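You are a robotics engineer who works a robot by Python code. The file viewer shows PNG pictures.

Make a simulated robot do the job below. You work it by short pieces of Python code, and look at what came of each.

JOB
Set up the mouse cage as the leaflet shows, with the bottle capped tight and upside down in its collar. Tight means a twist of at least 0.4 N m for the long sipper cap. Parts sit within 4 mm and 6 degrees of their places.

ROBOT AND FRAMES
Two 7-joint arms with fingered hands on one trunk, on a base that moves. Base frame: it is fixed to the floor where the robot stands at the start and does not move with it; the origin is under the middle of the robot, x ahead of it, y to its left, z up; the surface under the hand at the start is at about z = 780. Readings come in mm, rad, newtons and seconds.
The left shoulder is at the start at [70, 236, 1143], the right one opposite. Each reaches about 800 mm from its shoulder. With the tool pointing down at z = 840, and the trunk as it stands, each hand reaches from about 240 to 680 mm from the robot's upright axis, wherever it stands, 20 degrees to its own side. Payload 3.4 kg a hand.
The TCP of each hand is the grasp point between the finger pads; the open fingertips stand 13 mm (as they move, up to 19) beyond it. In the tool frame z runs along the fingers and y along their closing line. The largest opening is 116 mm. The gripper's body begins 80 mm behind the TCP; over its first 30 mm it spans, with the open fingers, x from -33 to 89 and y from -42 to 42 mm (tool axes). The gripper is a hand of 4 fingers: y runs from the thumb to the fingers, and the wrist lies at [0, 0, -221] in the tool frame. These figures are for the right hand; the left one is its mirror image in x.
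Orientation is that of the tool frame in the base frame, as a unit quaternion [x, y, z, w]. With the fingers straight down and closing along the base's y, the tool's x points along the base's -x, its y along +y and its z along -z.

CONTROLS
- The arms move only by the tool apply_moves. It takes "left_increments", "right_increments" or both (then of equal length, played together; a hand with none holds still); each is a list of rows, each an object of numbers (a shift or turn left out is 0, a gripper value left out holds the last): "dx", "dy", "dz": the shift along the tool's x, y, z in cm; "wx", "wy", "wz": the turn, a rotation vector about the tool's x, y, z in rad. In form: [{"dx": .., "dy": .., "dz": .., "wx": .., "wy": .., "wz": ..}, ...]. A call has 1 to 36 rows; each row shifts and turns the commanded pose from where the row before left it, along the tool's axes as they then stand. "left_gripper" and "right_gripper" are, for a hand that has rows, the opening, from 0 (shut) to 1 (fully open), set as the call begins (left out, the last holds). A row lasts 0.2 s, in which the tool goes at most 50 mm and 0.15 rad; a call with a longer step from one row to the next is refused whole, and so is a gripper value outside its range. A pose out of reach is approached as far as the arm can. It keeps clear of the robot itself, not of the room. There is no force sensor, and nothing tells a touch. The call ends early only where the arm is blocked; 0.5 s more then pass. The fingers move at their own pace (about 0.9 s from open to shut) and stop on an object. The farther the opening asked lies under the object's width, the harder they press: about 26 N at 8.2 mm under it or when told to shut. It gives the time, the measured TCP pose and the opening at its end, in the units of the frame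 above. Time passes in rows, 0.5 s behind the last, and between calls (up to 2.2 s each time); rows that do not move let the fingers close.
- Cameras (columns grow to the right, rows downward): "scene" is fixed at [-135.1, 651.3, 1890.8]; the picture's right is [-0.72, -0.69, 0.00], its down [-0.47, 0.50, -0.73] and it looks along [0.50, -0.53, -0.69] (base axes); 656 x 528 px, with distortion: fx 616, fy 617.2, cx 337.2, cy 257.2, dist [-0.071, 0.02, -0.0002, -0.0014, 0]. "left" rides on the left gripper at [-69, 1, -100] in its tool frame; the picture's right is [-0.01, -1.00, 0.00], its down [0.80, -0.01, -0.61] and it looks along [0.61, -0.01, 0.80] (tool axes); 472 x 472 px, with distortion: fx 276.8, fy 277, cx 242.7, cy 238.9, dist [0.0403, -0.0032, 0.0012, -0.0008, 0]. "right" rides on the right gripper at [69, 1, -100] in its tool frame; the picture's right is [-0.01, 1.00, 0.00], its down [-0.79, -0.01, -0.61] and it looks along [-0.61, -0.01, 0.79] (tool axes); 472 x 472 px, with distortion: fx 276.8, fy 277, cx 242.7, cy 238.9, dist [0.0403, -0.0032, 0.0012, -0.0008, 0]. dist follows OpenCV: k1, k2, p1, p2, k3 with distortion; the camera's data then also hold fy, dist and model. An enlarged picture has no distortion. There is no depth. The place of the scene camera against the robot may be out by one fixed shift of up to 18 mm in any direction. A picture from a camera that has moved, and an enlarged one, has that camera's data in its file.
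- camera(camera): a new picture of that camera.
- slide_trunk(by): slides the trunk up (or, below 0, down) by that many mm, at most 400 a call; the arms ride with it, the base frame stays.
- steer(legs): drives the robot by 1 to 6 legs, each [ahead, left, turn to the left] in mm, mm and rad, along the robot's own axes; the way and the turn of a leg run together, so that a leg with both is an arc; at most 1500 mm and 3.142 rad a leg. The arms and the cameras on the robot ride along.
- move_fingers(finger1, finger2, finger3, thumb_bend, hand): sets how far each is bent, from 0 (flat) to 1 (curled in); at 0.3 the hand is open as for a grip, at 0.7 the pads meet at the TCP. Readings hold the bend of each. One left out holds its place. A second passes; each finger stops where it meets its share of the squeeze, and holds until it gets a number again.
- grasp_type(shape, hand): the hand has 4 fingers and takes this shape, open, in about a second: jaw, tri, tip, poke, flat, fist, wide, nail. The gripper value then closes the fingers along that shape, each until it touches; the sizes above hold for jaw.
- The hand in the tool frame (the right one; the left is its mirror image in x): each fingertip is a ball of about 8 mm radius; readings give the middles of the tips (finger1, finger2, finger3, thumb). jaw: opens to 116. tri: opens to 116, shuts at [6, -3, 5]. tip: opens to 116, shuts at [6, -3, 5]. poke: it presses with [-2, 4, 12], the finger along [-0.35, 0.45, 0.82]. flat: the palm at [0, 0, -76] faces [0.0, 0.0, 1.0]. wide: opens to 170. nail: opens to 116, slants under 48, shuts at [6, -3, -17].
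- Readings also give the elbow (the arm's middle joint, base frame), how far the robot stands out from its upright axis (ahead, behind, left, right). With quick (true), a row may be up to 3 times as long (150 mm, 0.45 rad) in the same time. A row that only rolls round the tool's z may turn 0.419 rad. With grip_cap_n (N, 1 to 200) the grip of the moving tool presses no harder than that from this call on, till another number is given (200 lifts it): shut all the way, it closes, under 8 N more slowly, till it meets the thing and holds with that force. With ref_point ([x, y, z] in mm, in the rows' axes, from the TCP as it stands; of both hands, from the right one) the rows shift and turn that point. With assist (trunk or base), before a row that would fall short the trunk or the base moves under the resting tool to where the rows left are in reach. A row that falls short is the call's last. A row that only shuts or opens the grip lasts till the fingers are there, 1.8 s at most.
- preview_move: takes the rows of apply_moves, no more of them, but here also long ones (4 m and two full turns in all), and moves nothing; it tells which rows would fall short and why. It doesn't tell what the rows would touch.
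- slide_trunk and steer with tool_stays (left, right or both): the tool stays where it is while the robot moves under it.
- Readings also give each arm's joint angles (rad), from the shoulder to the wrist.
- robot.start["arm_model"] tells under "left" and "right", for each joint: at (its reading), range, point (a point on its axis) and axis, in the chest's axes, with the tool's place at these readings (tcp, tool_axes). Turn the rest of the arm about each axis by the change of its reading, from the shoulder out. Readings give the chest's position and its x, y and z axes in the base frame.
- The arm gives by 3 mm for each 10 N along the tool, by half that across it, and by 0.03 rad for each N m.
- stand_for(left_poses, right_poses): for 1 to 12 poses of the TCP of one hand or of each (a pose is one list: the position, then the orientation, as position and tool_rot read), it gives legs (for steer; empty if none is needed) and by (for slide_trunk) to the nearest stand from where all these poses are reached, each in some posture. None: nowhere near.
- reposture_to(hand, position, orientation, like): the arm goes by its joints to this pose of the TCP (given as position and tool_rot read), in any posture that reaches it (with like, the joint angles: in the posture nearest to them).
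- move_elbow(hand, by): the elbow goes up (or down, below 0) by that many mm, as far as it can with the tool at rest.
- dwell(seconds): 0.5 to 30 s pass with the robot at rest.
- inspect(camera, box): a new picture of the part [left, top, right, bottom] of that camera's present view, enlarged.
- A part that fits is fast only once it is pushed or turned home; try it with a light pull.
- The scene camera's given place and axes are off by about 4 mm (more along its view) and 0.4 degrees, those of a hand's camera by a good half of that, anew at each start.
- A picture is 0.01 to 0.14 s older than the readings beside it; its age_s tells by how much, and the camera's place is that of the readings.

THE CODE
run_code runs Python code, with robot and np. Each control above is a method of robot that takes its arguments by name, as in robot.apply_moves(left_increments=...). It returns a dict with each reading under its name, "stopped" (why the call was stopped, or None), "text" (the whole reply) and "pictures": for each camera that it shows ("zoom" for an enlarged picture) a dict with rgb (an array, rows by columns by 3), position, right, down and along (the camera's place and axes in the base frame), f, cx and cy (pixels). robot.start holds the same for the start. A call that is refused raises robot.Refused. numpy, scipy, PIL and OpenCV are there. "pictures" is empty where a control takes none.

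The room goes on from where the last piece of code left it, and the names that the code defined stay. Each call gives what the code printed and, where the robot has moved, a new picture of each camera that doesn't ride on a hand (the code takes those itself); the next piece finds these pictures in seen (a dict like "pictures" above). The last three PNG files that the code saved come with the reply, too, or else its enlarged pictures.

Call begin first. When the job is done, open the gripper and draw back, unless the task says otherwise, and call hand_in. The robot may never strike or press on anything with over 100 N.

Request:
begin()

```text
The code runs in /workdir/runs/start0.
time: 0.0
left_position: [472.8, 41.3, 1161.7]
left_tool_rot: [0.0, 1.0, -0.001, -0.001]
left_finger_gap: 116.0
left_shape: jaw
left_bend: [0.3, 0.3, 0.3, 0.3]
left_fingertips: [[-19.1, 65.4, 4.2], [18.4, 66.3, 4.2], [18.6, -65.7, 4.7], [-18.4, -66.1, 4.8]]
left_joint angles: [1.936, 0.239, -1.299, 1.236, -1.33, 2.011, -0.471]
left_elbow: [323.7, 273.7, 1246.2]
right_position: [349.2, -390.5, 1096.8]
right_tool_rot: [0.0, 1.0, 0.001, -0.001]
right_finger_gap: 115.9
right_shape: jaw
right_bend: [0.3, 0.3, 0.3, 0.3]
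right_fingertips: [[18.9, 65.9, 4.9], [-18.9, 66.0, 4.5], [-19.4, -65.8, 4.1], [19.1, -65.8, 4.7]]
right_joint angles: [0.295, 1.965, 0.072, 1.995, -1.063, 1.74, 1.993]
right_elbow: [65.8, -488.0, 1253.5]
trunk travel left (down, up): [-650.0, 290.0]
robot x, y, heading: [2.2, -0.9, -0.001]
stands out: [568.0, 263.0, 345.0, 563.0]
chest position: [3.1, -1.4, 1143.5]
chest axes: [[1.0, 0.0, -0.0023], [0.0, 1.0, 0.0013], [0.0023, -0.0013, 1.0]]
at 0 s; pictures: scene
```

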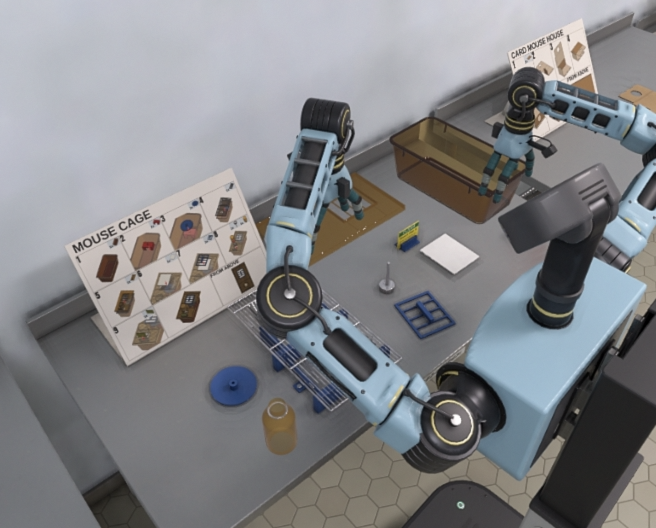

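```python
from PIL import Image
import cv2
def save(p,name,scale=1):
    im=Image.fromarray(p['rgb'] if isinstance(p,dict) else p)
    if scale!=1: im=im.resize((int(im.width*scale),int(im.height*scale)),Image.LANCZOS)
    im.save(name)
print(robot.start.keys())
print(robot.start['arm_model'])
r=robot.inspect(camera='scene',box=[60,160,280,370]); print(r['text']); print({k:v for k,v in r['pictures']['zoom'].items() if k!='rgb'}, r['pictures']['zoom']['rgb'].shape)
save(r['pictures']['zoom'],'a.png')
l=robot.camera(camera='left'); save(l['pictures']['left'],'l.png',2)
l=robot.camera(camera='right'); save(l['pictures']['right'],'r.png',2)
print(l['text'])
```

```text
dict_keys(['stopped', 'text', 'time', 'left_position', 'left_tool_rot', 'left_finger_gap', 'left_shape', 'left_bend', 'left_fingertips', 'left_joint angles', 'left_elbow', 'right_position', 'right_tool_rot', 'right_finger_gap', 'right_shape', 'right_bend', 'right_fingertips', 'right_joint angles', 'right_elbow', 'trunk travel left (down, up)', 'robot x, y, heading', 'stands out', 'chest position', 'chest axes', 'pictures', 'arm_model'])
{'left': {'at': [1.93522, 0.23876, -1.298, 1.23499, -1.32977, 2.01044, -0.47037], 'range': [[-1.15192, 2.96706], [-0.40143, 2.56563], [-2.56563, 2.56563], [0.03491, 2.51327], [-2.86234, 2.86234], [-2.00713, 2.00713], [-3.00197, 3.00197]], 'point': [[67.4, 170.7, 0.0], [67.4, 237.6, -0.1], [141.8, 257.0, 28.5], [318.8, 275.6, 104.7], [381.9, 212.7, 152.8], [466.2, 46.5, 241.7], [466.5, 46.4, 186.7]], 'axis': [[0.0, -1.0, 0.0013], [-0.3586, 0.0012, 0.9335], [-0.907, -0.237, -0.3482], [0.4049, -0.263, -0.8757], [-0.4084, 0.8049, -0.4305], [0.8911, 0.4539, 0.0032], [-0.0053, 0.0034, 1.0]], 'slides': [False, False, False, False, False, False, False], 'tcp': [467.3, 45.8, 20.3], 'tool_axes':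 [[-1.0, -0.0007, -0.0053], [-0.0007, 1.0, -0.0034], [0.0053, -0.0034, -1.0]]}, 'right': {'at': [0.29496, 1.96507, 0.07069, 1.99474, -1.06308, 1.74062, 1.99317], 'range': [[-1.15192, 2.96706], [-0.40143, 2.56563], [-2.56563, 2.56563], [0.03491, 2.51327], [-2.86234, 2.86234], [-2.00713, 2.00713], [-3.00197, 3.00197]], 'point': [[67.4, -167.7, 0.5], [67.4, -234.6, 0.6], [58.1, -310.3, 30.8], [63.4, -486.2, 111.5], [158.7, -470.7, 142.0], [344.1, -387.1, 177.4], [344.3, -387.2, 122.4]], 'axis': [[0.0, -1.0, 0.0013], [-0.9561, -0.0004, -0.293], [-0.1125, -0.9228, 0.3685], [-0.3374, 0.3843, 0.8594], [0.8982, 0.4048, 0.1716], [-0.4104, 0.9119, -0.003], [0.0037, -0.0017, -1.0]], 'slides': [False, False, False, False, False, False, False], 'tcp': [344.9, -387.5, -44.0], 'tool_axes': [[-1.0, -0.0006, -0.0037], [-0.0006, 1.0, -0.0017], [0.0037, -0.0017, -1.0]]}}
2.48 times; it has an f, cx and cy of its own
{'position': array([-135.1,  651.3, 1890.8]), 'right': array([-0.7247, -0.6891,  0.    ]), 'down': array([-0.4734,  0.4979, -0.7267]), 'along': array([ 0.5007, -0.5266, -0.687 ]), 'f': 1527.7, 'cx': 747.5, 'cy': 243.9, 'age_s': 0.106} (527, 656, 3)
taken
at 0 s; pictures: a.png, l.png, r.png
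```

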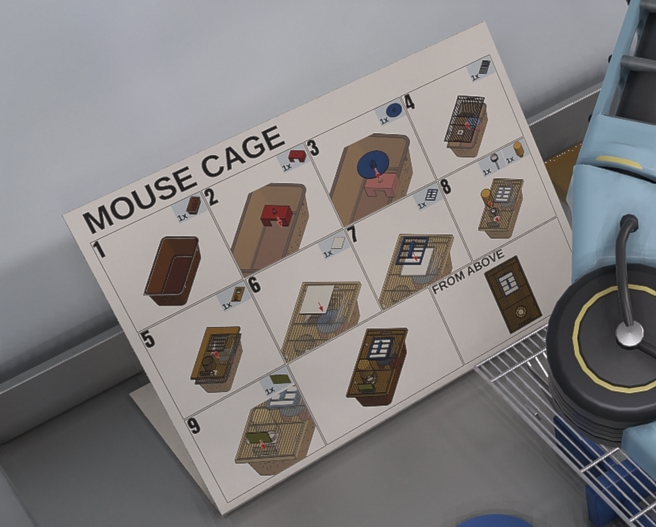

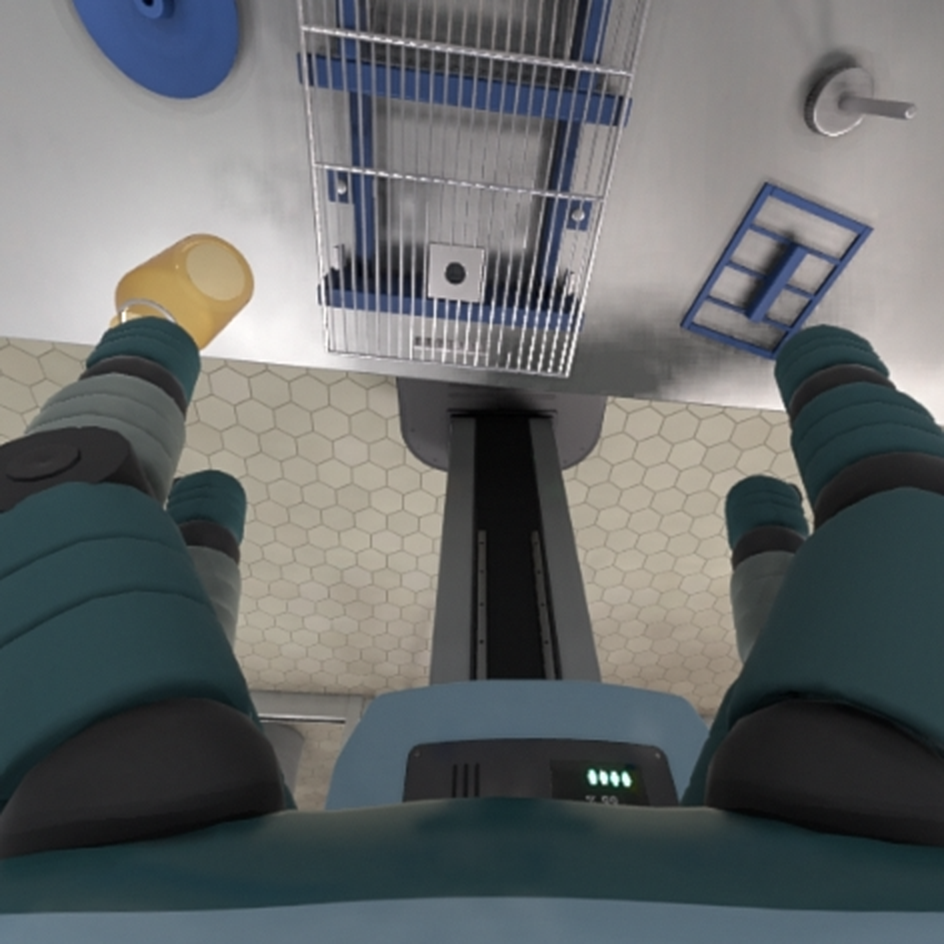

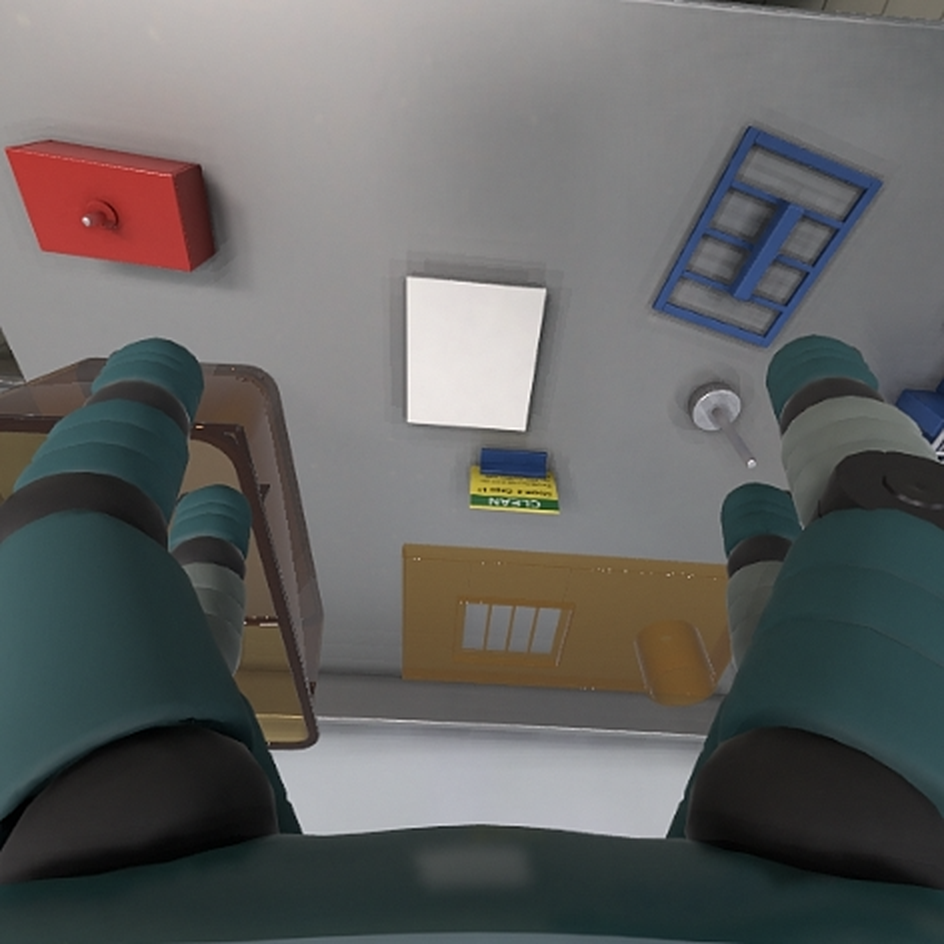

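```python
def zoom(cam,box,name=None):
    r=robot.inspect(camera=cam,box=[int(b) for b in box]); p=r['pictures']['zoom']
    if name: save(p,name)
    return p
zoom('scene',[75,205,185,295],'a.png')
zoom('scene',[160,175,270,265],'b.png')
zoom('scene',[100,270,210,360],'c.png')
```

```text
at 0 s; pictures: a.png, b.png, c.png
```

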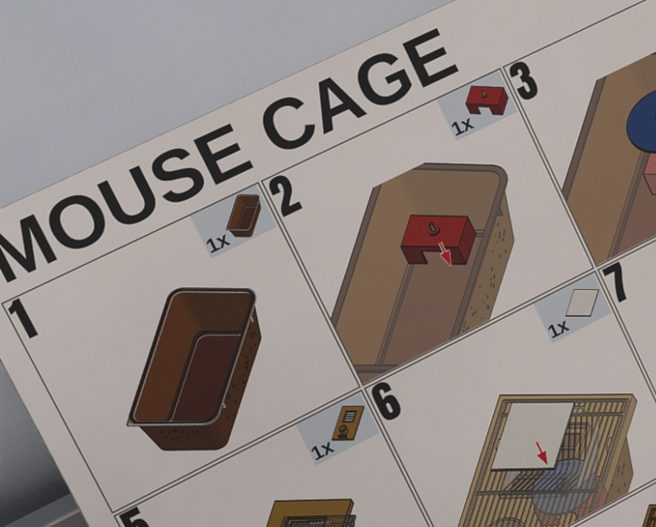

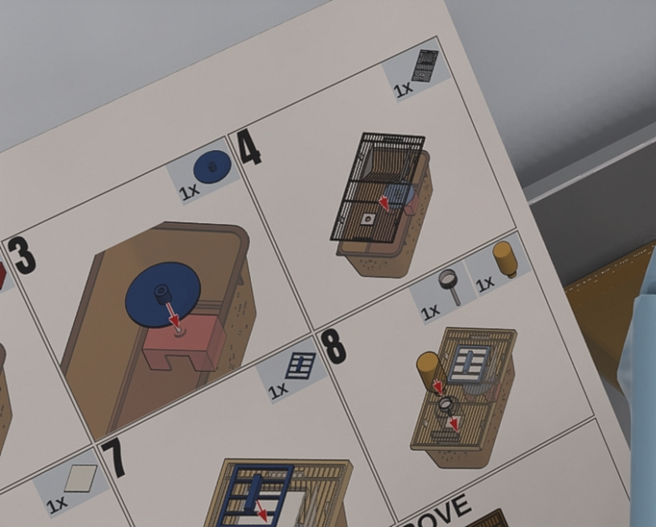

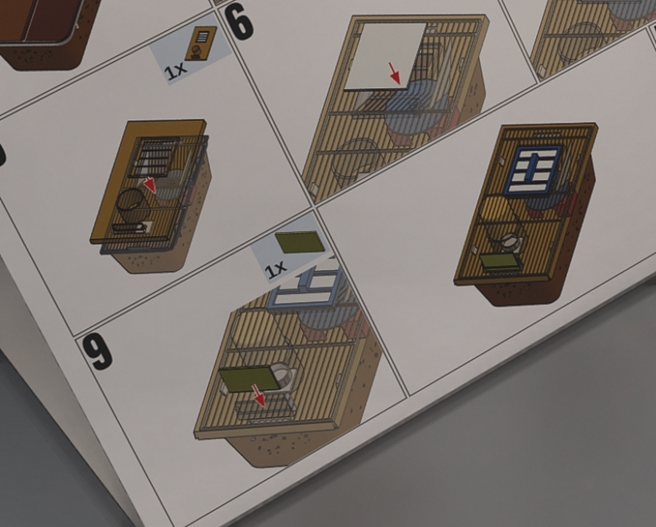

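```python
from scipy.spatial.transform import Rotation as Ro
np.set_printoptions(precision=1,suppress=True,linewidth=150)
S={'last':robot.start}
def upd(r):
    if 'left_position' in r: S['last']=r
    return r
def pose(h):
    r=S['last']; return np.array(r[h+'_position'],float), Ro.from_quat(r[h+'_tool_rot']).as_matrix()
def ray(p,u,v):
    if 'dist' in p and p['dist'] is not None:
        K=np.array([[p['f'],0,p['cx']],[0,p.get('fy',p['f']),p['cy']],[0,0,1]],float)
        x,y=cv2.undistortPoints(np.array([[[u,v]]],float),K,np.array(p['dist'],float))[0,0]
    else:
        x=(u-p['cx'])/p['f']; y=(v-p['cy'])/p['f']
    d=np.array(p['along'])+x*np.array(p['right'])+y*np.array(p['down'])
    return np.array(p['position'],float), d/np.linalg.norm(d)
def onz(p,u,v,z):
    o,d=ray(p,u,v); return o+d*(z-o[2])/d[2]
def proj(p,P):
    P=np.atleast_2d(np.array(P,float))-np.array(p['position'])
    c=np.stack([P@np.array(p['right']),P@np.array(p['down']),P@np.array(p['along'])],1)
    x=c[:,0]/c[:,2]; y=c[:,1]/c[:,2]
    if 'dist' in p and p['dist'] is not None:
        k1,k2,p1,p2,k3=p['dist']; r2=x*x+y*y; k=1+k1*r2+k2*r2**2+k3*r2**3
        x,y=x*k+2*p1*x*y+p2*(r2+2*x*x), y*k+p1*(r2+2*y*y)+2*p2*x*y
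    return np.stack([p['cx']+p['f']*x,p['cy']+p.get('fy',p['f'])*y],1)
def tri(obs):
    A=np.zeros((3,3));b=np.zeros(3);L=[]
    for p,u,v in obs:
        o,d=ray(p,u,v); M=np.eye(3)-np.outer(d,d); A+=M; b+=M@o; L.append((o,M))
    X=np.linalg.solve(A,b); return X,[round(float(np.linalg.norm(M@(X-o))),1) for o,M in L]
def cam(c,name=None,scale=2):
    p=robot.camera(camera=c)['pictures'][c]
    if name: save(p,name,scale)
    return p
sc0=robot.start['pictures']['scene']; print({k:v for k,v in sc0.items() if k!='rgb'})
L0=cam('left'); R0=cam('right'); print({k:v for k,v in L0.items() if k!='rgb'})
for n,(u,v) in dict(leafBL=(128,364),leafBR=(262,285),disc=(233,386),bottle=(281,440),cap=(387,287),frame=(425,315),paper=(450,254),card=(408,246),tubcorner=(485,222),tabcorner=(30,335),tabfront=(230,527),tabfront2=(470,345)).items():
    print(n,onz(sc0,u,v,780))
print(tri([(sc0,388,262),(L0,911/2,110/2),(R0,751/2,463/2)]))
print(tri([(sc0,428,291),(L0,873/2,228/2),(R0,653/2,307/2)]))
print(tri([(sc0,394,305),(L0,767/2,182/2),(R0,767/2,346/2)]))
```

```text
{'position': array([-135.1,  651.3, 1890.8]), 'right': array([-0.7, -0.7,  0. ]), 'down': array([-0.5,  0.5, -0.7]), 'along': array([ 0.5, -0.5, -0.7]), 'f': 616.0, 'cx': 337.2, 'cy': 257.2, 'fy': 617.2, 'dist': array([-0.1,  0. , -0. , -0. ,  0. ]), 'model': 'radial', 'age_s': 0.106}
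{'position': array([ 540.5,   43.8, 1260.6]), 'right': array([ 0., -1.,  0.]), 'down': array([-0.8, -0. ,  0.6]), 'along': array([-0.6, -0. , -0.8]), 'f': 276.8, 'cx': 242.7, 'cy': 238.9, 'fy': 277.0, 'dist': array([ 0., -0.,  0., -0.,  0.]), 'model': 'radial', 'age_s': 0.112}
leafBL [774.2 373.5 780. ]
leafBR [741.3   3.2 780. ]
disc [559.  247.5 780. ]
bottle [388.6 264.2 780. ]
cap [ 509.7 -207.5  780. ]
frame [ 383.6 -199.3  780. ]
paper [ 466.5 -414.9  780. ]
card [ 567.  -362.5  780. ]
tubcorner [ 472.5 -590.3  780. ]
tabcorner [1014.2  489.6  780. ]
tabfront [325.3 448.7 780. ]
tabfront2 [ 252.3 -198.1  780. ]
(array([ 511.5, -201.9,  872.2]), [3.1, 0.6, 3.1])
(array([ 429. , -264.8,  784.3]), [4.0, 0.3, 4.0])
(array([ 461.2, -171.2,  784.3]), [4.7, 0.6, 4.3])
at 0 s; pictures: none, as the robot has not moved
```

```python
np.set_printoptions(precision=2,suppress=True,linewidth=150)
AM=robot.start['arm_model']
def fk(h,q,allpts=False):
    m=AM[h]; R=np.eye(3); t=np.zeros(3); pts=[]; axs=[]
    for i in range(7):
        a=np.array(m['axis'][i],float); a/=np.linalg.norm(a); p=np.array(m['point'][i],float)
        pts.append(R@p+t); axs.append(R@a)
        Ri=Ro.from_rotvec(a*(q[i]-m['at'][i])).as_matrix()
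        t=R@(p-Ri@p)+t; R=R@Ri
    P=R@np.array(m['tcp'])+t; RR=R@np.array(m['tool_axes']).T
    return (P,RR,np.array(pts),np.array(axs)) if allpts else (P,RR)
def chest():
    r=S['last']; return np.array(r['chest position'],float), np.array(r['chest axes'],float).T
def ik(h,P,R,q0,ch=None,iters=150,center=0.0):
    cp,cR=ch if ch is not None else chest()
    Pt=cR.T@(np.array(P,float)-cp); Rt=cR.T@R
    rg=np.array(AM[h]['range']); q=np.clip(np.array(q0,float),rg[:,0],rg[:,1]); mid=rg.mean(1); half=(rg[:,1]-rg[:,0])/2
    for k in range(iters):
        p,r,pts,axs=fk(h,q,True)
        e=np.r_[(Pt-p)/300,Ro.from_matrix(Rt@r.T).as_rotvec()]
        J=np.vstack([np.cross(axs,p-pts).T/300,axs.T])
        Ji=J.T@np.linalg.inv(J@J.T+1e-3*np.eye(6))
        dq=Ji@e
        if center and k<iters-15:
            dq+=(np.eye(7)-Ji@J)@(-center*((q-mid)/half)**5)
        elif np.linalg.norm(e)<1e-3: break
        n=np.abs(dq).max()
        if n>0.3: dq*=0.3/n
        q=np.clip(q+dq,rg[:,0],rg[:,1])
    p,r=fk(h,q)
    return q,np.linalg.norm(Pt-p),np.linalg.norm(Ro.from_matrix(Rt@r.T).as_rotvec())
def margin(h,q):
    rg=np.array(AM[h]['range']); return float(np.minimum(q-rg[:,0],rg[:,1]-q).min())
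def iks(h,P,R,n=12,ch=None,seed=0):
    rg=np.array(AM[h]['range']); rs=np.random.RandomState(seed); out=[]
    cp,cR=ch if ch is not None else chest()
    for k in range(n):
        q0=np.array(S['last'][h+'_joint angles']) if k==0 else rs.uniform(rg[:,0],rg[:,1])
        q,ep,er=ik(h,P,R,q0,ch,80,0.2)
        if ep<2 and er<0.02 and not any(np.abs(q-o[0]).max()<0.35 for o in out):
            out.append((q,margin(h,q),cR@fk(h,q,True)[2][3]+cp))
    return out
def RT(z,x):
    z=np.array(z,float); z/=np.linalg.norm(z); x=np.array(x,float); x=x-z*(x@z); x/=np.linalg.norm(x)
    return np.stack([x,np.cross(z,x),z],1)
def Rz(d): return Ro.from_euler('z',d,degrees=True).as_matrix()
def Ry(d): return Ro.from_euler('y',d,degrees=True).as_matrix()
def Rx(d): return Ro.from_euler('x',d,degrees=True).as_matrix()
def Rdown(yaw): return RT([0,0,-1],[np.cos(np.radians(yaw)),np.sin(np.radians(yaw)),0])
CMD={h:pose(h) for h in ('left','right')}
def sync(h=None):
    for k in ([h] if h else ['left','right']): CMD[k]=pose(k)
def mkrows(p0,R0,way,step,rstep):
    rows=[]; p=p0.copy(); R=R0.copy()
    for (P1,R1) in way:
        P1=np.array(P1,float); R1=R if R1 is None else R1
        rv=Ro.from_matrix(R.T@R1).as_rotvec(); d=P1-p
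        n=max(1,int(np.ceil(np.linalg.norm(d)/step-1e-6)),int(np.ceil(np.linalg.norm(rv)/rstep-1e-6)))
        for i in range(n):
            dl=R.T@d/n/10; w=rv/n
            rows.append(dict(dx=float(dl[0]),dy=float(dl[1]),dz=float(dl[2]),wx=float(w[0]),wy=float(w[1]),wz=float(w[2])))
            R=R@Ro.from_rotvec(w).as_matrix()
        p=P1.copy()
    return rows,p,R
def st(h,r=None):
    r=r or S['last']; p,R=pose(h); cp,cR=CMD[h]
    print(h,'t',r.get('time'),'pos',p,'err',p-cp,'rerr(deg)',np.degrees(Ro.from_matrix(R@cR.T).as_rotvec()),'gap',r[h+'_finger_gap'],'q',np.array(r[h+'_joint angles']),'stopped',r.get('stopped'))
def path(h,way,step=30,rstep=0.12,grip=None,quiet=False,pad=0,**kw):
    rows,p,R=mkrows(*CMD[h],way,step,rstep); rows+= [dict(dx=0.0)]*pad
    for i in range(0,len(rows),36):
        a={h+'_increments':rows[i:i+36]}
        if grip is not None: a[h+'_gripper']=float(grip)
        r=upd(robot.apply_moves(**a,**kw))
        if r['stopped']:
            print('STOPPED',r['stopped']); print(r['text'][:400]); sync(h); st(h); return False
    CMD[h]=(p,R)
    if not quiet: st(h)
    return True
def go(h,P=None,R=None,**kw):
    return path(h,[(CMD[h][0] if P is None else P,R)],**kw)
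def rel(h,d,**kw): return go(h,CMD[h][0]+np.array(d,float),**kw)
def prev(h,way,step=45,rstep=0.14):
    rows,p,R=mkrows(*CMD[h],way,step,rstep)
    if len(rows)>36: rows,p,R=mkrows(*CMD[h],way,1000,3)
    r=robot.preview_move(**{h+'_increments':rows}); print(r['text']); return r
def repo(h,P,R,like=None):
    a=dict(hand=h,position=[float(x) for x in P],orientation=[float(x) for x in Ro.from_matrix(R).as_quat()])
    if like is not None: a['like']=[float(x) for x in like]
    r=upd(robot.reposture_to(**a)); CMD[h]=(np.array(P,float),R.copy()); st(h)
    if r['stopped']: sync(h)
    return r
for h in ('left','right'):
    cp,cR=chest(); P,R=fk(h,S['last'][h+'_joint angles']); print(cR@P+cp,pose(h)[0])
Rl=RT([np.cos(np.radians(35)),0,-np.sin(np.radians(35))],[0,0,-1])
for s in iks('left',[620,190,1010],Rl): print(s)
for s in iks('left',[500,190,1100],Rdown(0)): print('d',s)
prev('left',[([620,190,1010],Rl)])
```

```text
[ 470.35   44.62 1162.79] [ 472.8   41.3 1161.7]
[ 348.11 -388.59 1098.53] [ 349.2 -390.5 1096.8]
(array([ 1.6 ,  0.92, -1.63,  1.95, -2.47,  1.12, -0.3 ]), 0.39722313964152445, array([ 259.18,  436.21, 1147.96]))
(array([ 0.69,  0.52, -0.52,  1.95,  0.29, -1.45,  2.2 ]), 0.55310888996904, array([246.26, 359.1 , 971.44]))
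(array([ 0.55,  0.16, -0.24,  1.95,  0.05, -1.51,  1.86]), 0.4942605880139115, array([234.81, 274.08, 926.33]))
(array([ 2.28,  0.67, -2.44,  1.95,  0.8 , -0.79, -3.  ]), 0.0, array([ 255.76,  391.91, 1274.17]))
d (array([-0.76,  2.57,  0.96,  1.47, -0.91,  1.56,  2.25]), 0.0, array([ 249.26,  365.59, 1307.67]))
d (array([ 2.18,  0.65, -1.88,  1.47, -1.11,  1.7 ,  2.34]), 0.31013574271336664, array([ 267.37,  380.39, 1270.37]))
d (array([-0.83,  2.54,  1.06,  1.47,  2.16, -1.6 , -0.85]), 0.02856387675298322, array([ 255.79,  371.17, 1295.48]))
every row is in reach
left fingertips at the last pose, as now bent (base frame): [[634.0, 259.0, 1024.0], [612.0, 259.0, 992.0], [612.0, 127.0, 992.0], [634.0, 127.0, 1023.0]]
at 0 s; pictures: scene
```

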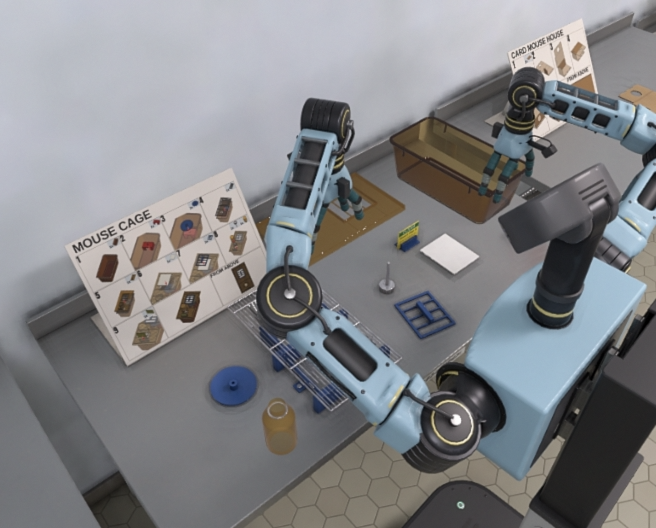

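```python
go('left',[620,190,1010],Rl,step=40)
L1=cam('left','l.png')
```

```text
left t 3.4 pos [ 618.1  192.5 1010. ] err [-1.9  2.5  0. ] rerr(deg) [-0.15 -0.03  0.05] gap 116.0 q [ 1.68  0.93 -1.71  1.97 -2.46  1.09 -0.26] stopped None
at 3 s; pictures: scene, l.png
```

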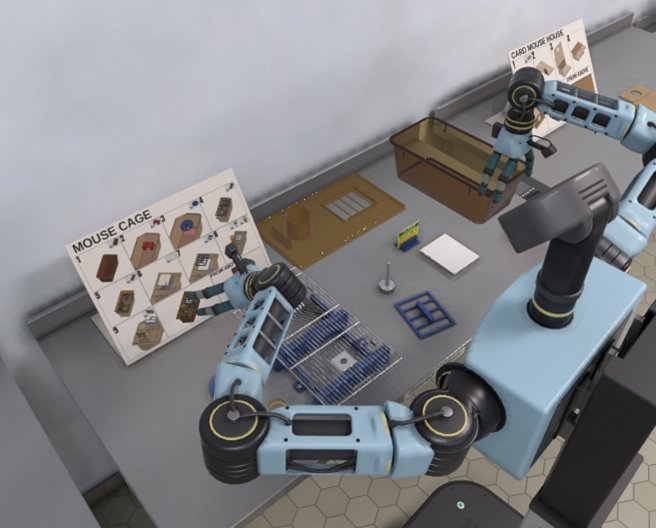

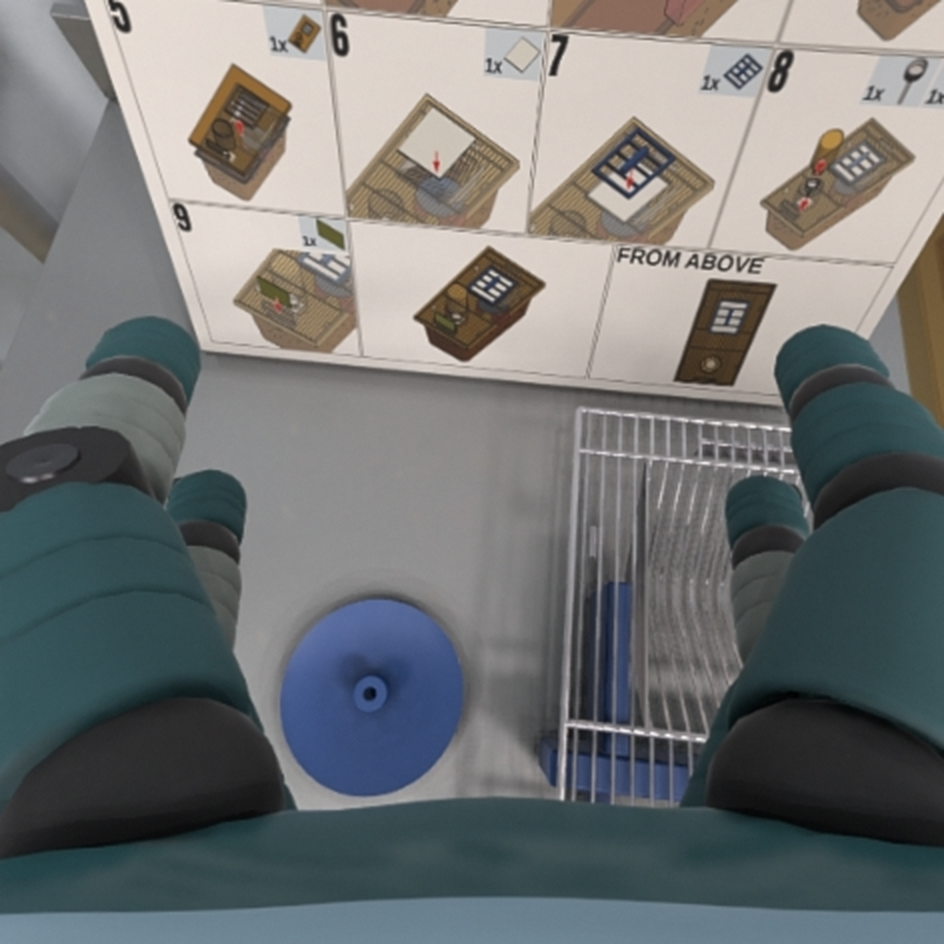

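```python
def montage(ps,name,cols=2):
    ims=[p['rgb'] if isinstance(p,dict) else p for p in ps]
    h=max(i.shape[0] for i in ims); w=max(i.shape[1] for i in ims); rows=(len(ims)+cols-1)//cols
    M=np.zeros((rows*h,cols*w,3),np.uint8)
    for k,i in enumerate(ims): M[(k//cols)*h:(k//cols)*h+i.shape[0],(k%cols)*w:(k%cols)*w+i.shape[1]]=i
    Image.fromarray(M).save(name)
zs=[zoom('left',b) for b in ([80,20,170,110],[170,30,265,125],[262,35,362,135],[375,40,465,130])]
montage(zs,'a.png')
zs=[zoom('left',b) for b in ([105,100,185,180],[200,112,280,192],[322,125,402,205])]
montage(zs,'b.png')
```

```text
at 3 s; pictures: a.png, b.png
```

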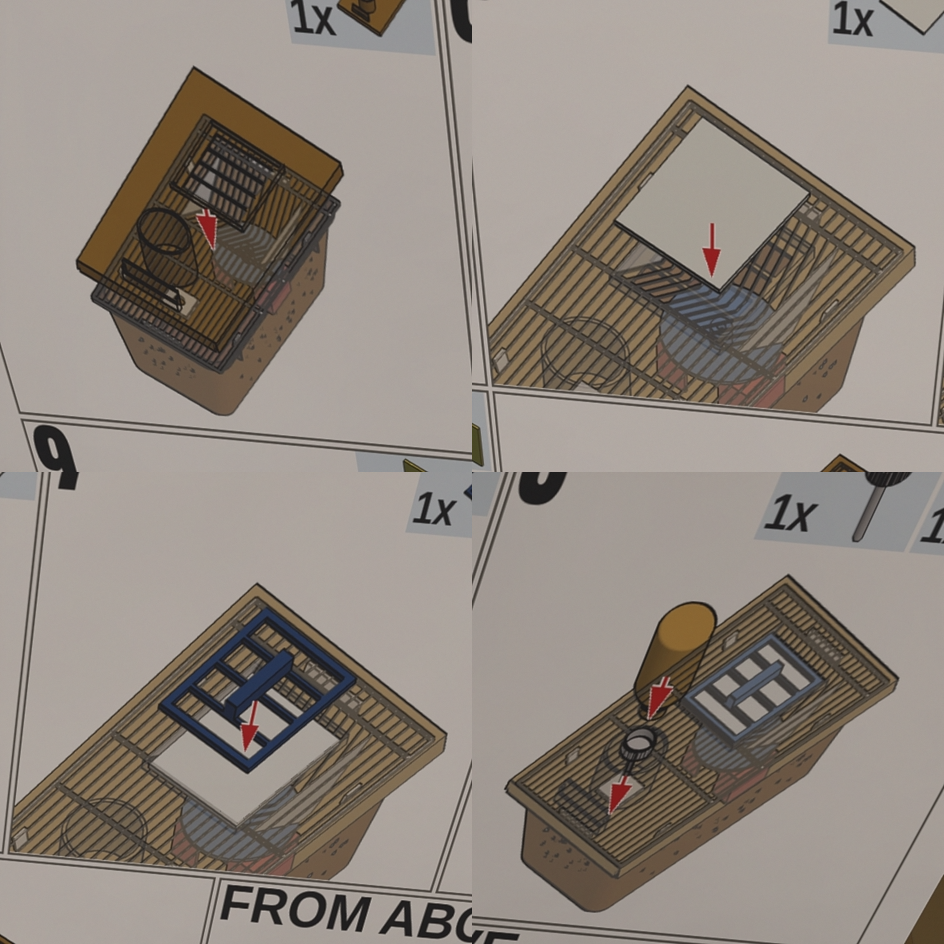

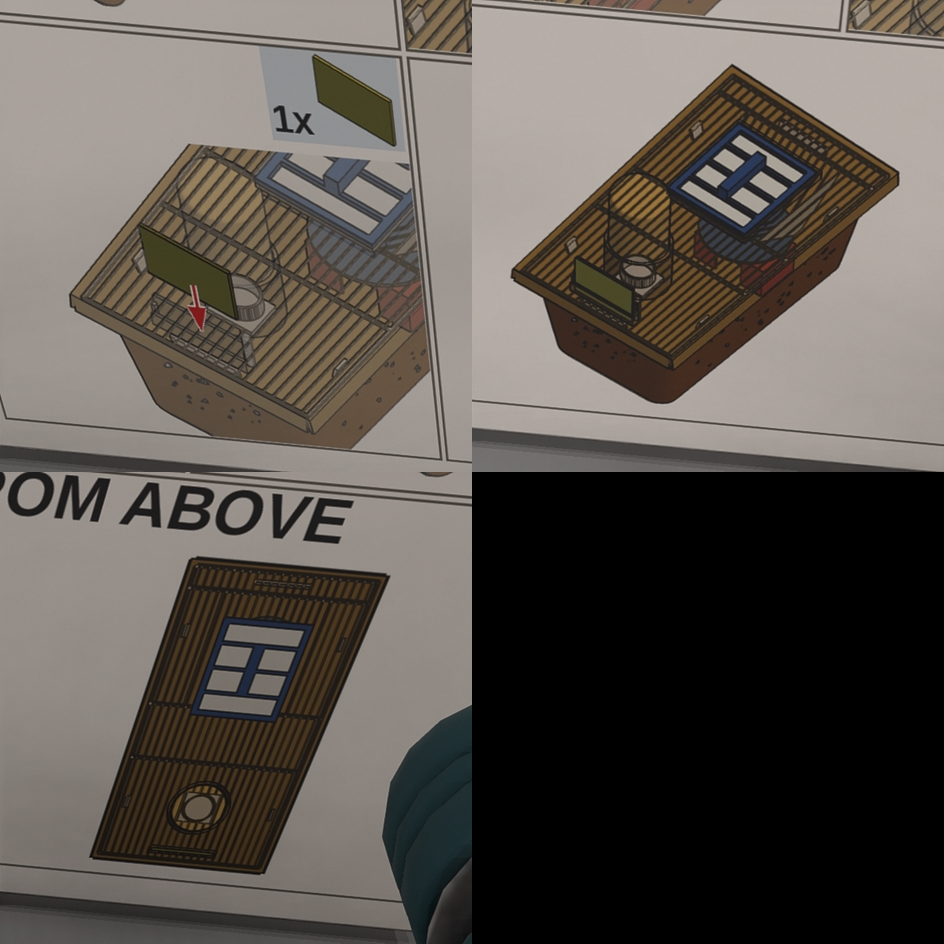

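```python
Rl2=RT([np.cos(np.radians(10)),0,-np.sin(np.radians(10))],[0,0,-1])
go('left',[690,190,1060],Rl2,step=40)
L2=cam('left','l.png')
```

```text
left t 4.9 pos [ 671.9  194.3 1047.4] err [-18.1   4.3 -12.6] rerr(deg) [0.18 5.69 0.15] gap 116.0 q [ 2.13  0.69 -2.37  1.87 -2.86  0.88  0.42] stopped None
at 5 s; pictures: scene, l.png
```

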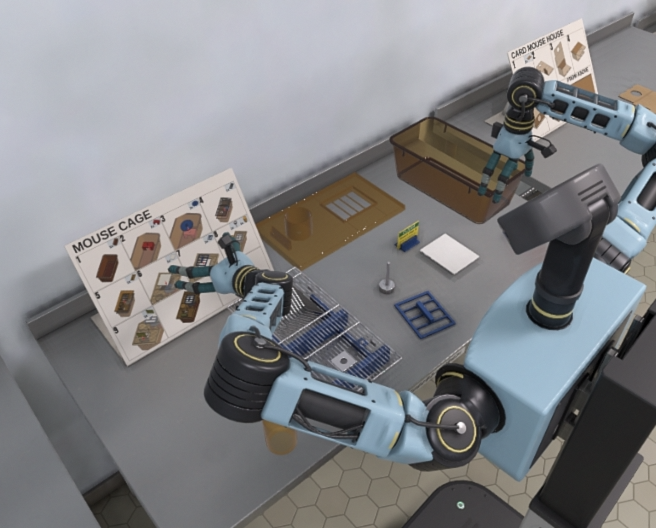

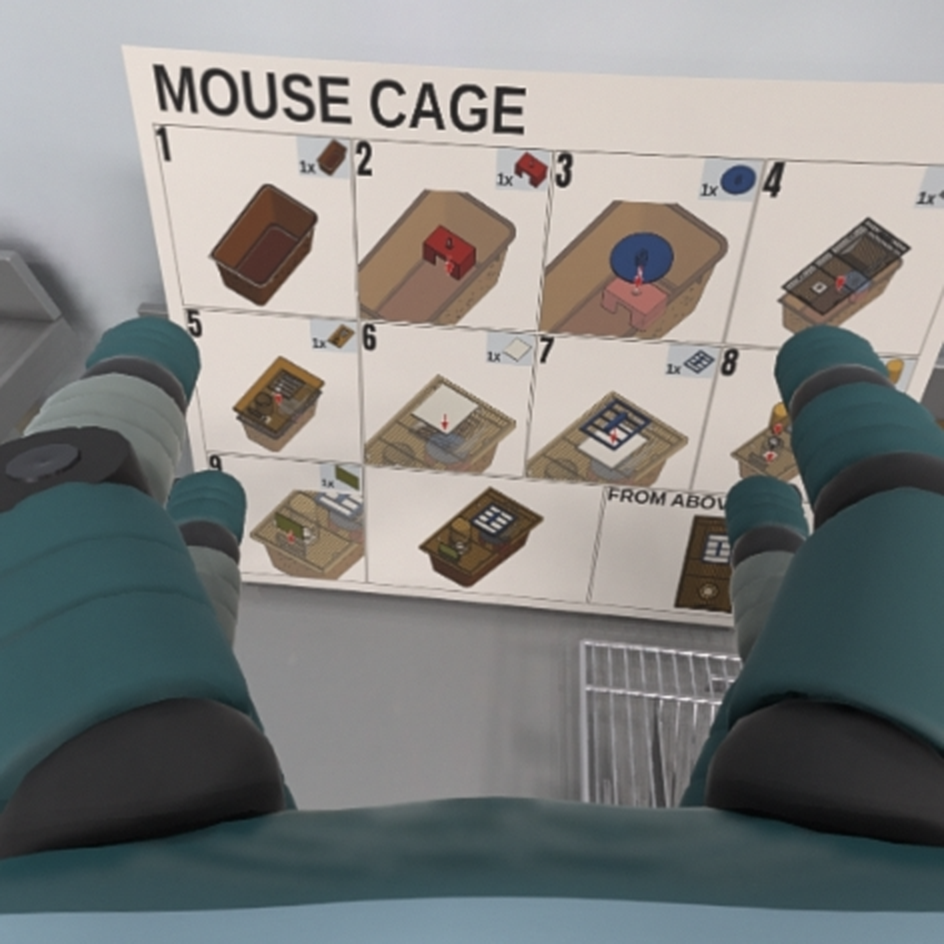

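```python
print(S['last']['text']); print(S['last'].keys())
zs=[zoom('left',b) for b in ([90,78,175,163],[175,80,265,170],[270,80,370,180],[378,92,465,179])]
montage(zs,'a.png')
```

```text
time: 4.9
left_position: [671.9, 194.3, 1047.4]
left_tool_rot: [0.0, 0.797, 0.002, 0.604]
left_finger_gap: 116.0
left_shape: jaw
left_bend: [0.3, 0.3, 0.3, 0.3]
left_fingertips: [[-19.1, 65.4, 4.2], [18.4, 66.3, 4.2], [18.6, -65.7, 4.7], [-18.4, -66.1, 4.8]]
left_joint angles: [2.131, 0.689, -2.367, 1.868, -2.862, 0.88, 0.417]
left_elbow: [271.4, 395.1, 1246.7]
left hand out of reach, approached as far as the arm can: row 4 (row 4: joint 5 at its end (1 is at the shoulder); short by 20.0 mm and 0.105 rad)
right_position: [349.9, -389.5, 1096.7]
right_tool_rot: [0.0, 1.0, 0.001, -0.001]
right_finger_gap: 115.9
right_shape: jaw
right_bend: [0.3, 0.3, 0.3, 0.3]
right_fingertips: [[18.9, 65.9, 4.9], [-18.9, 66.0, 4.5], [-19.4, -65.8, 4.1], [19.1, -65.8, 4.7]]
right_joint angles: [0.29, 1.965, 0.075, 1.991, -1.061, 1.744, 1.991]
right_elbow: [68.8, -488.3, 1255.2]
left joints allow a turn about the tool's z of: [3.491, -2.793]
trunk travel left (down, up): [-650.0, 290.0]
robot x, y, heading: [2.2, -0.9, -0.001]
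stands out: [693.0, 263.0, 470.0, 561.0]
chest position: [2.0, -0.3, 1141.5]
chest axes: [[1.0, 0.0002, -0.0024], [-0.0002, 1.0, 0.0004], [0.0024, -0.0004, 1.0]]
dict_keys(['stopped', 'text', 'time', 'left_position', 'left_tool_rot', 'left_finger_gap', 'left_shape', 'left_bend', 'left_fingertips', 'left_joint angles', 'left_elbow', 'left hand out of reach, approached as far as the arm can', 'right_position', 'right_tool_rot', 'right_finger_gap', 'right_shape', 'right_bend', 'right_fingertips', 'right_joint angles', 'right_elbow', "left joints allow a turn about the tool's z of", 'trunk travel left (down, up)', 'robot x, y, heading', 'stands out', 'chest position', 'chest axes', 'pictures'])
at 5 s; pictures: a.png
```

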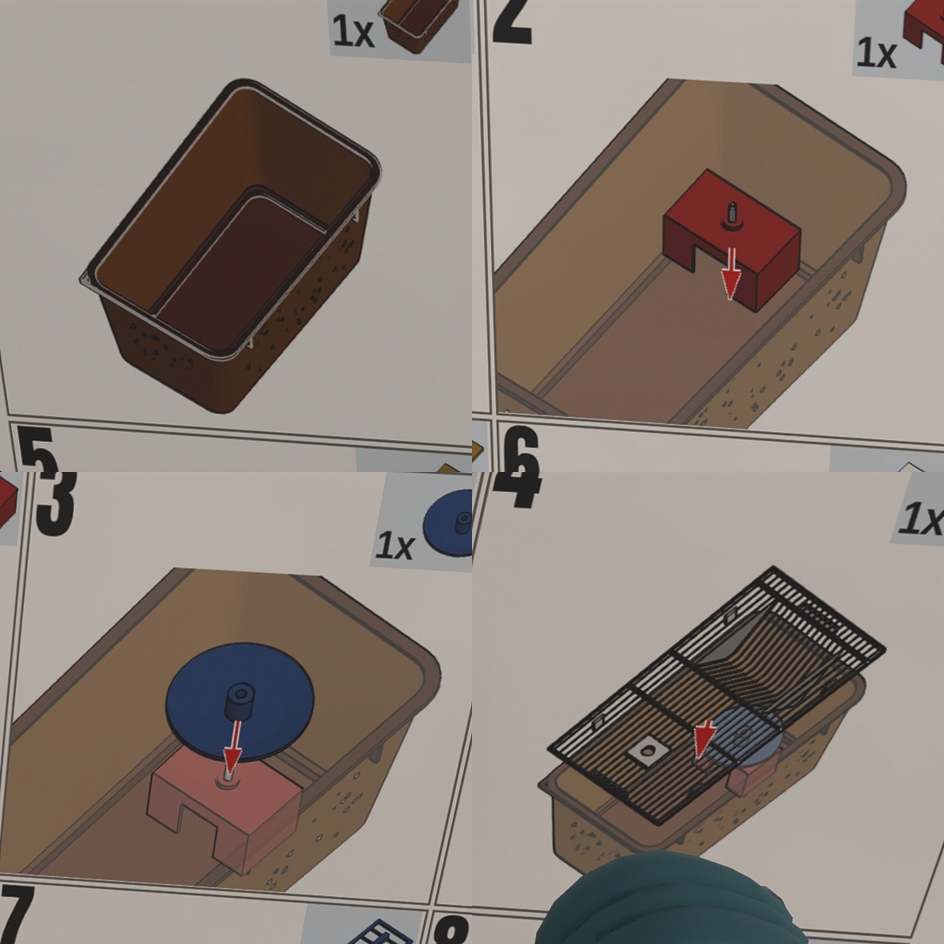

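```python
STD=set(robot.start.keys())
def extra(r):
    return {k:v for k,v in r.items() if k not in STD and 'joints allow' not in k and k!='pictures'}
def path(h,way,step=30,rstep=0.12,grip=None,quiet=False,pad=0,**kw):
    rows,p,R=mkrows(*CMD[h],way,step,rstep); rows+= [dict(dx=0.0)]*pad
    for i in range(0,len(rows),36):
        a={h+'_increments':rows[i:i+36]}
        if grip is not None: a[h+'_gripper']=float(grip)
        r=upd(robot.apply_moves(**a,**kw)); ex=extra(r)
        if ex: print('EXTRA',ex)
        if r['stopped'] or any('out of reach' in k for k in ex):
            print('STOPPED',r['stopped']); CMD[h]=(p,R); st(h); sync(h); raise RuntimeError('move ended short')
    CMD[h]=(p,R)
    if not quiet: st(h)
    return True
sync('left')
# leaflet plane from two views
c=[tri([(L1,331/2,12/2),(L2,360/2,322/2)]),tri([(L1,549/2,29/2),(L2,538/2,333/2)]),tri([(L1,590/2,378/2),(L2,591/2,604/2)]),tri([(L1,362/2,357/2),(L2,369/2,583/2)])]
for x in c: print(x)
print(tri([(sc0,65,245),(L2,122/2,45/2)]))
print(onz(L1,200/2,352/2,780),onz(L1,780/2,405/2,780))
```

```text
(array([853.47, 264.13, 943.26]), [0.8, 0.8])
(array([841.54, 165.37, 946.1 ]), [0.2, 0.2])
(array([747.44, 123.93, 801.69]), [0.1, 0.1])
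(array([764.88, 273.32, 795.03]), [0.8, 0.8])
(array([ 912.7 ,  363.62, 1048.14]), [1.9, 1.9])
[775.29 388.7  780.  ] [739.55  -8.03 780.  ]
at 5 s; pictures: none, as the robot has not moved
```

```python
LZ={}
for k,b in dict(p1=[93,82,171,160],p2=[180,88,258,166],p3a=[272,92,350,170],p3b=[292,92,370,170],p4=[382,95,460,173]).items(): LZ[k]=zoom('left',b)
go('left',[560,200,1080],Rl,step=40)
prev('right',[([520,-680,1120],Rdown(180))])
go('right',[520,-680,1120],Rdown(180),step=40)
R1=cam('right','r.png')
```

```text
left t 6.1 pos [ 561.5  199.  1081.2] err [ 1.5 -1.   1.2] rerr(deg) [-0.05 -0.18 -0.15] gap 116.0 q [ 2.31  0.98 -2.14  2.19 -2.18  1.06 -0.16] stopped None
right hand would fall short: row 6, 7, 8 (row 6: the arm is stretched; short by 4.0 mm and 0.0 rad; no clear posture reaches the last pose from here; it does with the base 71.0 mm ahead and -71.0 to the left and the trunk moved by 150.0; with assist the robot looks for a place from which the rows are in reach)
right fingertips at the last pose, as now bent (base frame): [[500.0, -613.0, 1116.0], [538.0, -613.0, 1116.0], [538.0, -745.0, 1116.0], [500.0, -745.0, 1116.0]]
EXTRA {'right hand out of reach, approached as far as the arm can': 'row 7 (row 7: the arm is stretched; short by 12.0 mm and 0.0 rad)'}
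STOPPED None
right t 8.5 pos [ 478.4 -605.2 1112.3] err [-41.6  74.8  -7.7] rerr(deg) [ 0.11 -0.23  0.  ] gap 115.9 q [-0.98  2.4   0.45  0.23 -0.81  1.83  0.92] stopped None
Traceback (most recent call last):
  File "code10", line 6, in <module>
    go('right',[520,-680,1120],Rdown(180),step=40)
    ~~^^^^^^^^^^^^^^^^^^^^^^^^^^^^^^^^^^^^^^^^^^^^
  File "code4", line 81, in go
    return path(h,[(CMD[h][0] if P is None else P,R)],**kw)
  File "code9", line 13, in path
    print('STOPPED',r['stopped']); CMD[h]=(p,R); st(h); sync(h); raise RuntimeError('move ended short')
                                                                 ^^^^^^^^^^^^^^^^^^^^^^^^^^^^^^^^^^^^^^
RuntimeError: move ended short
at 8 s; pictures: scene, 031_zoom.png, 032_zoom.png, 033_zoom.png
```

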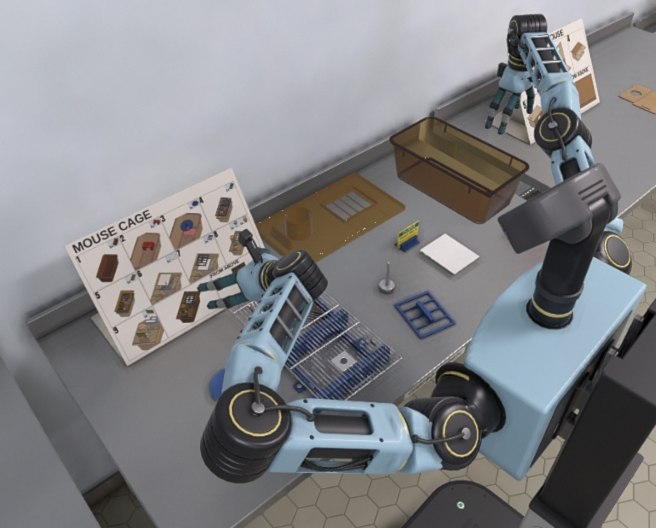

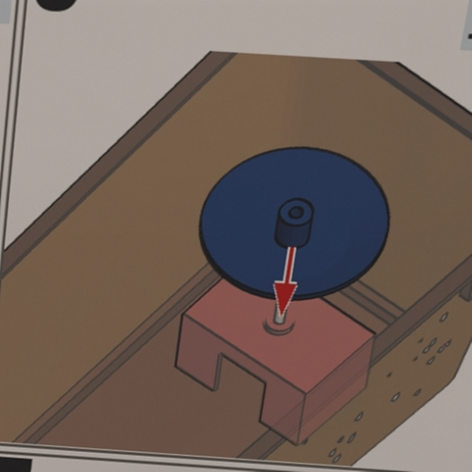

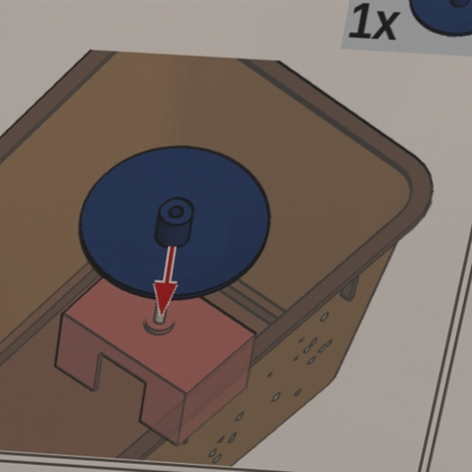

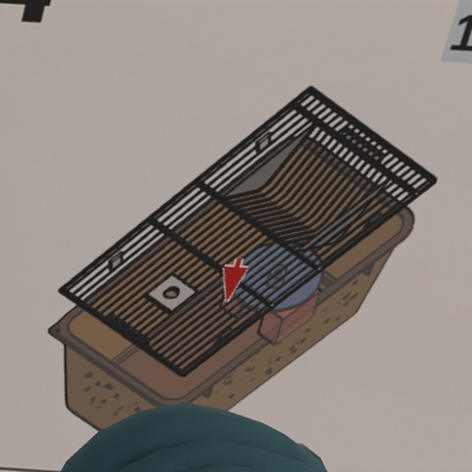

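```python
R1=cam('right','r.png')
zs=[zoom('scene',b) for b in ([380,100,550,235],[240,160,420,285],[225,270,415,420],[365,205,490,345])]
montage(zs,'a.png')
zoom('scene',[480,0,656,141],'b.png')
```

```text
at 8 s; pictures: r.png, a.png, b.png
```

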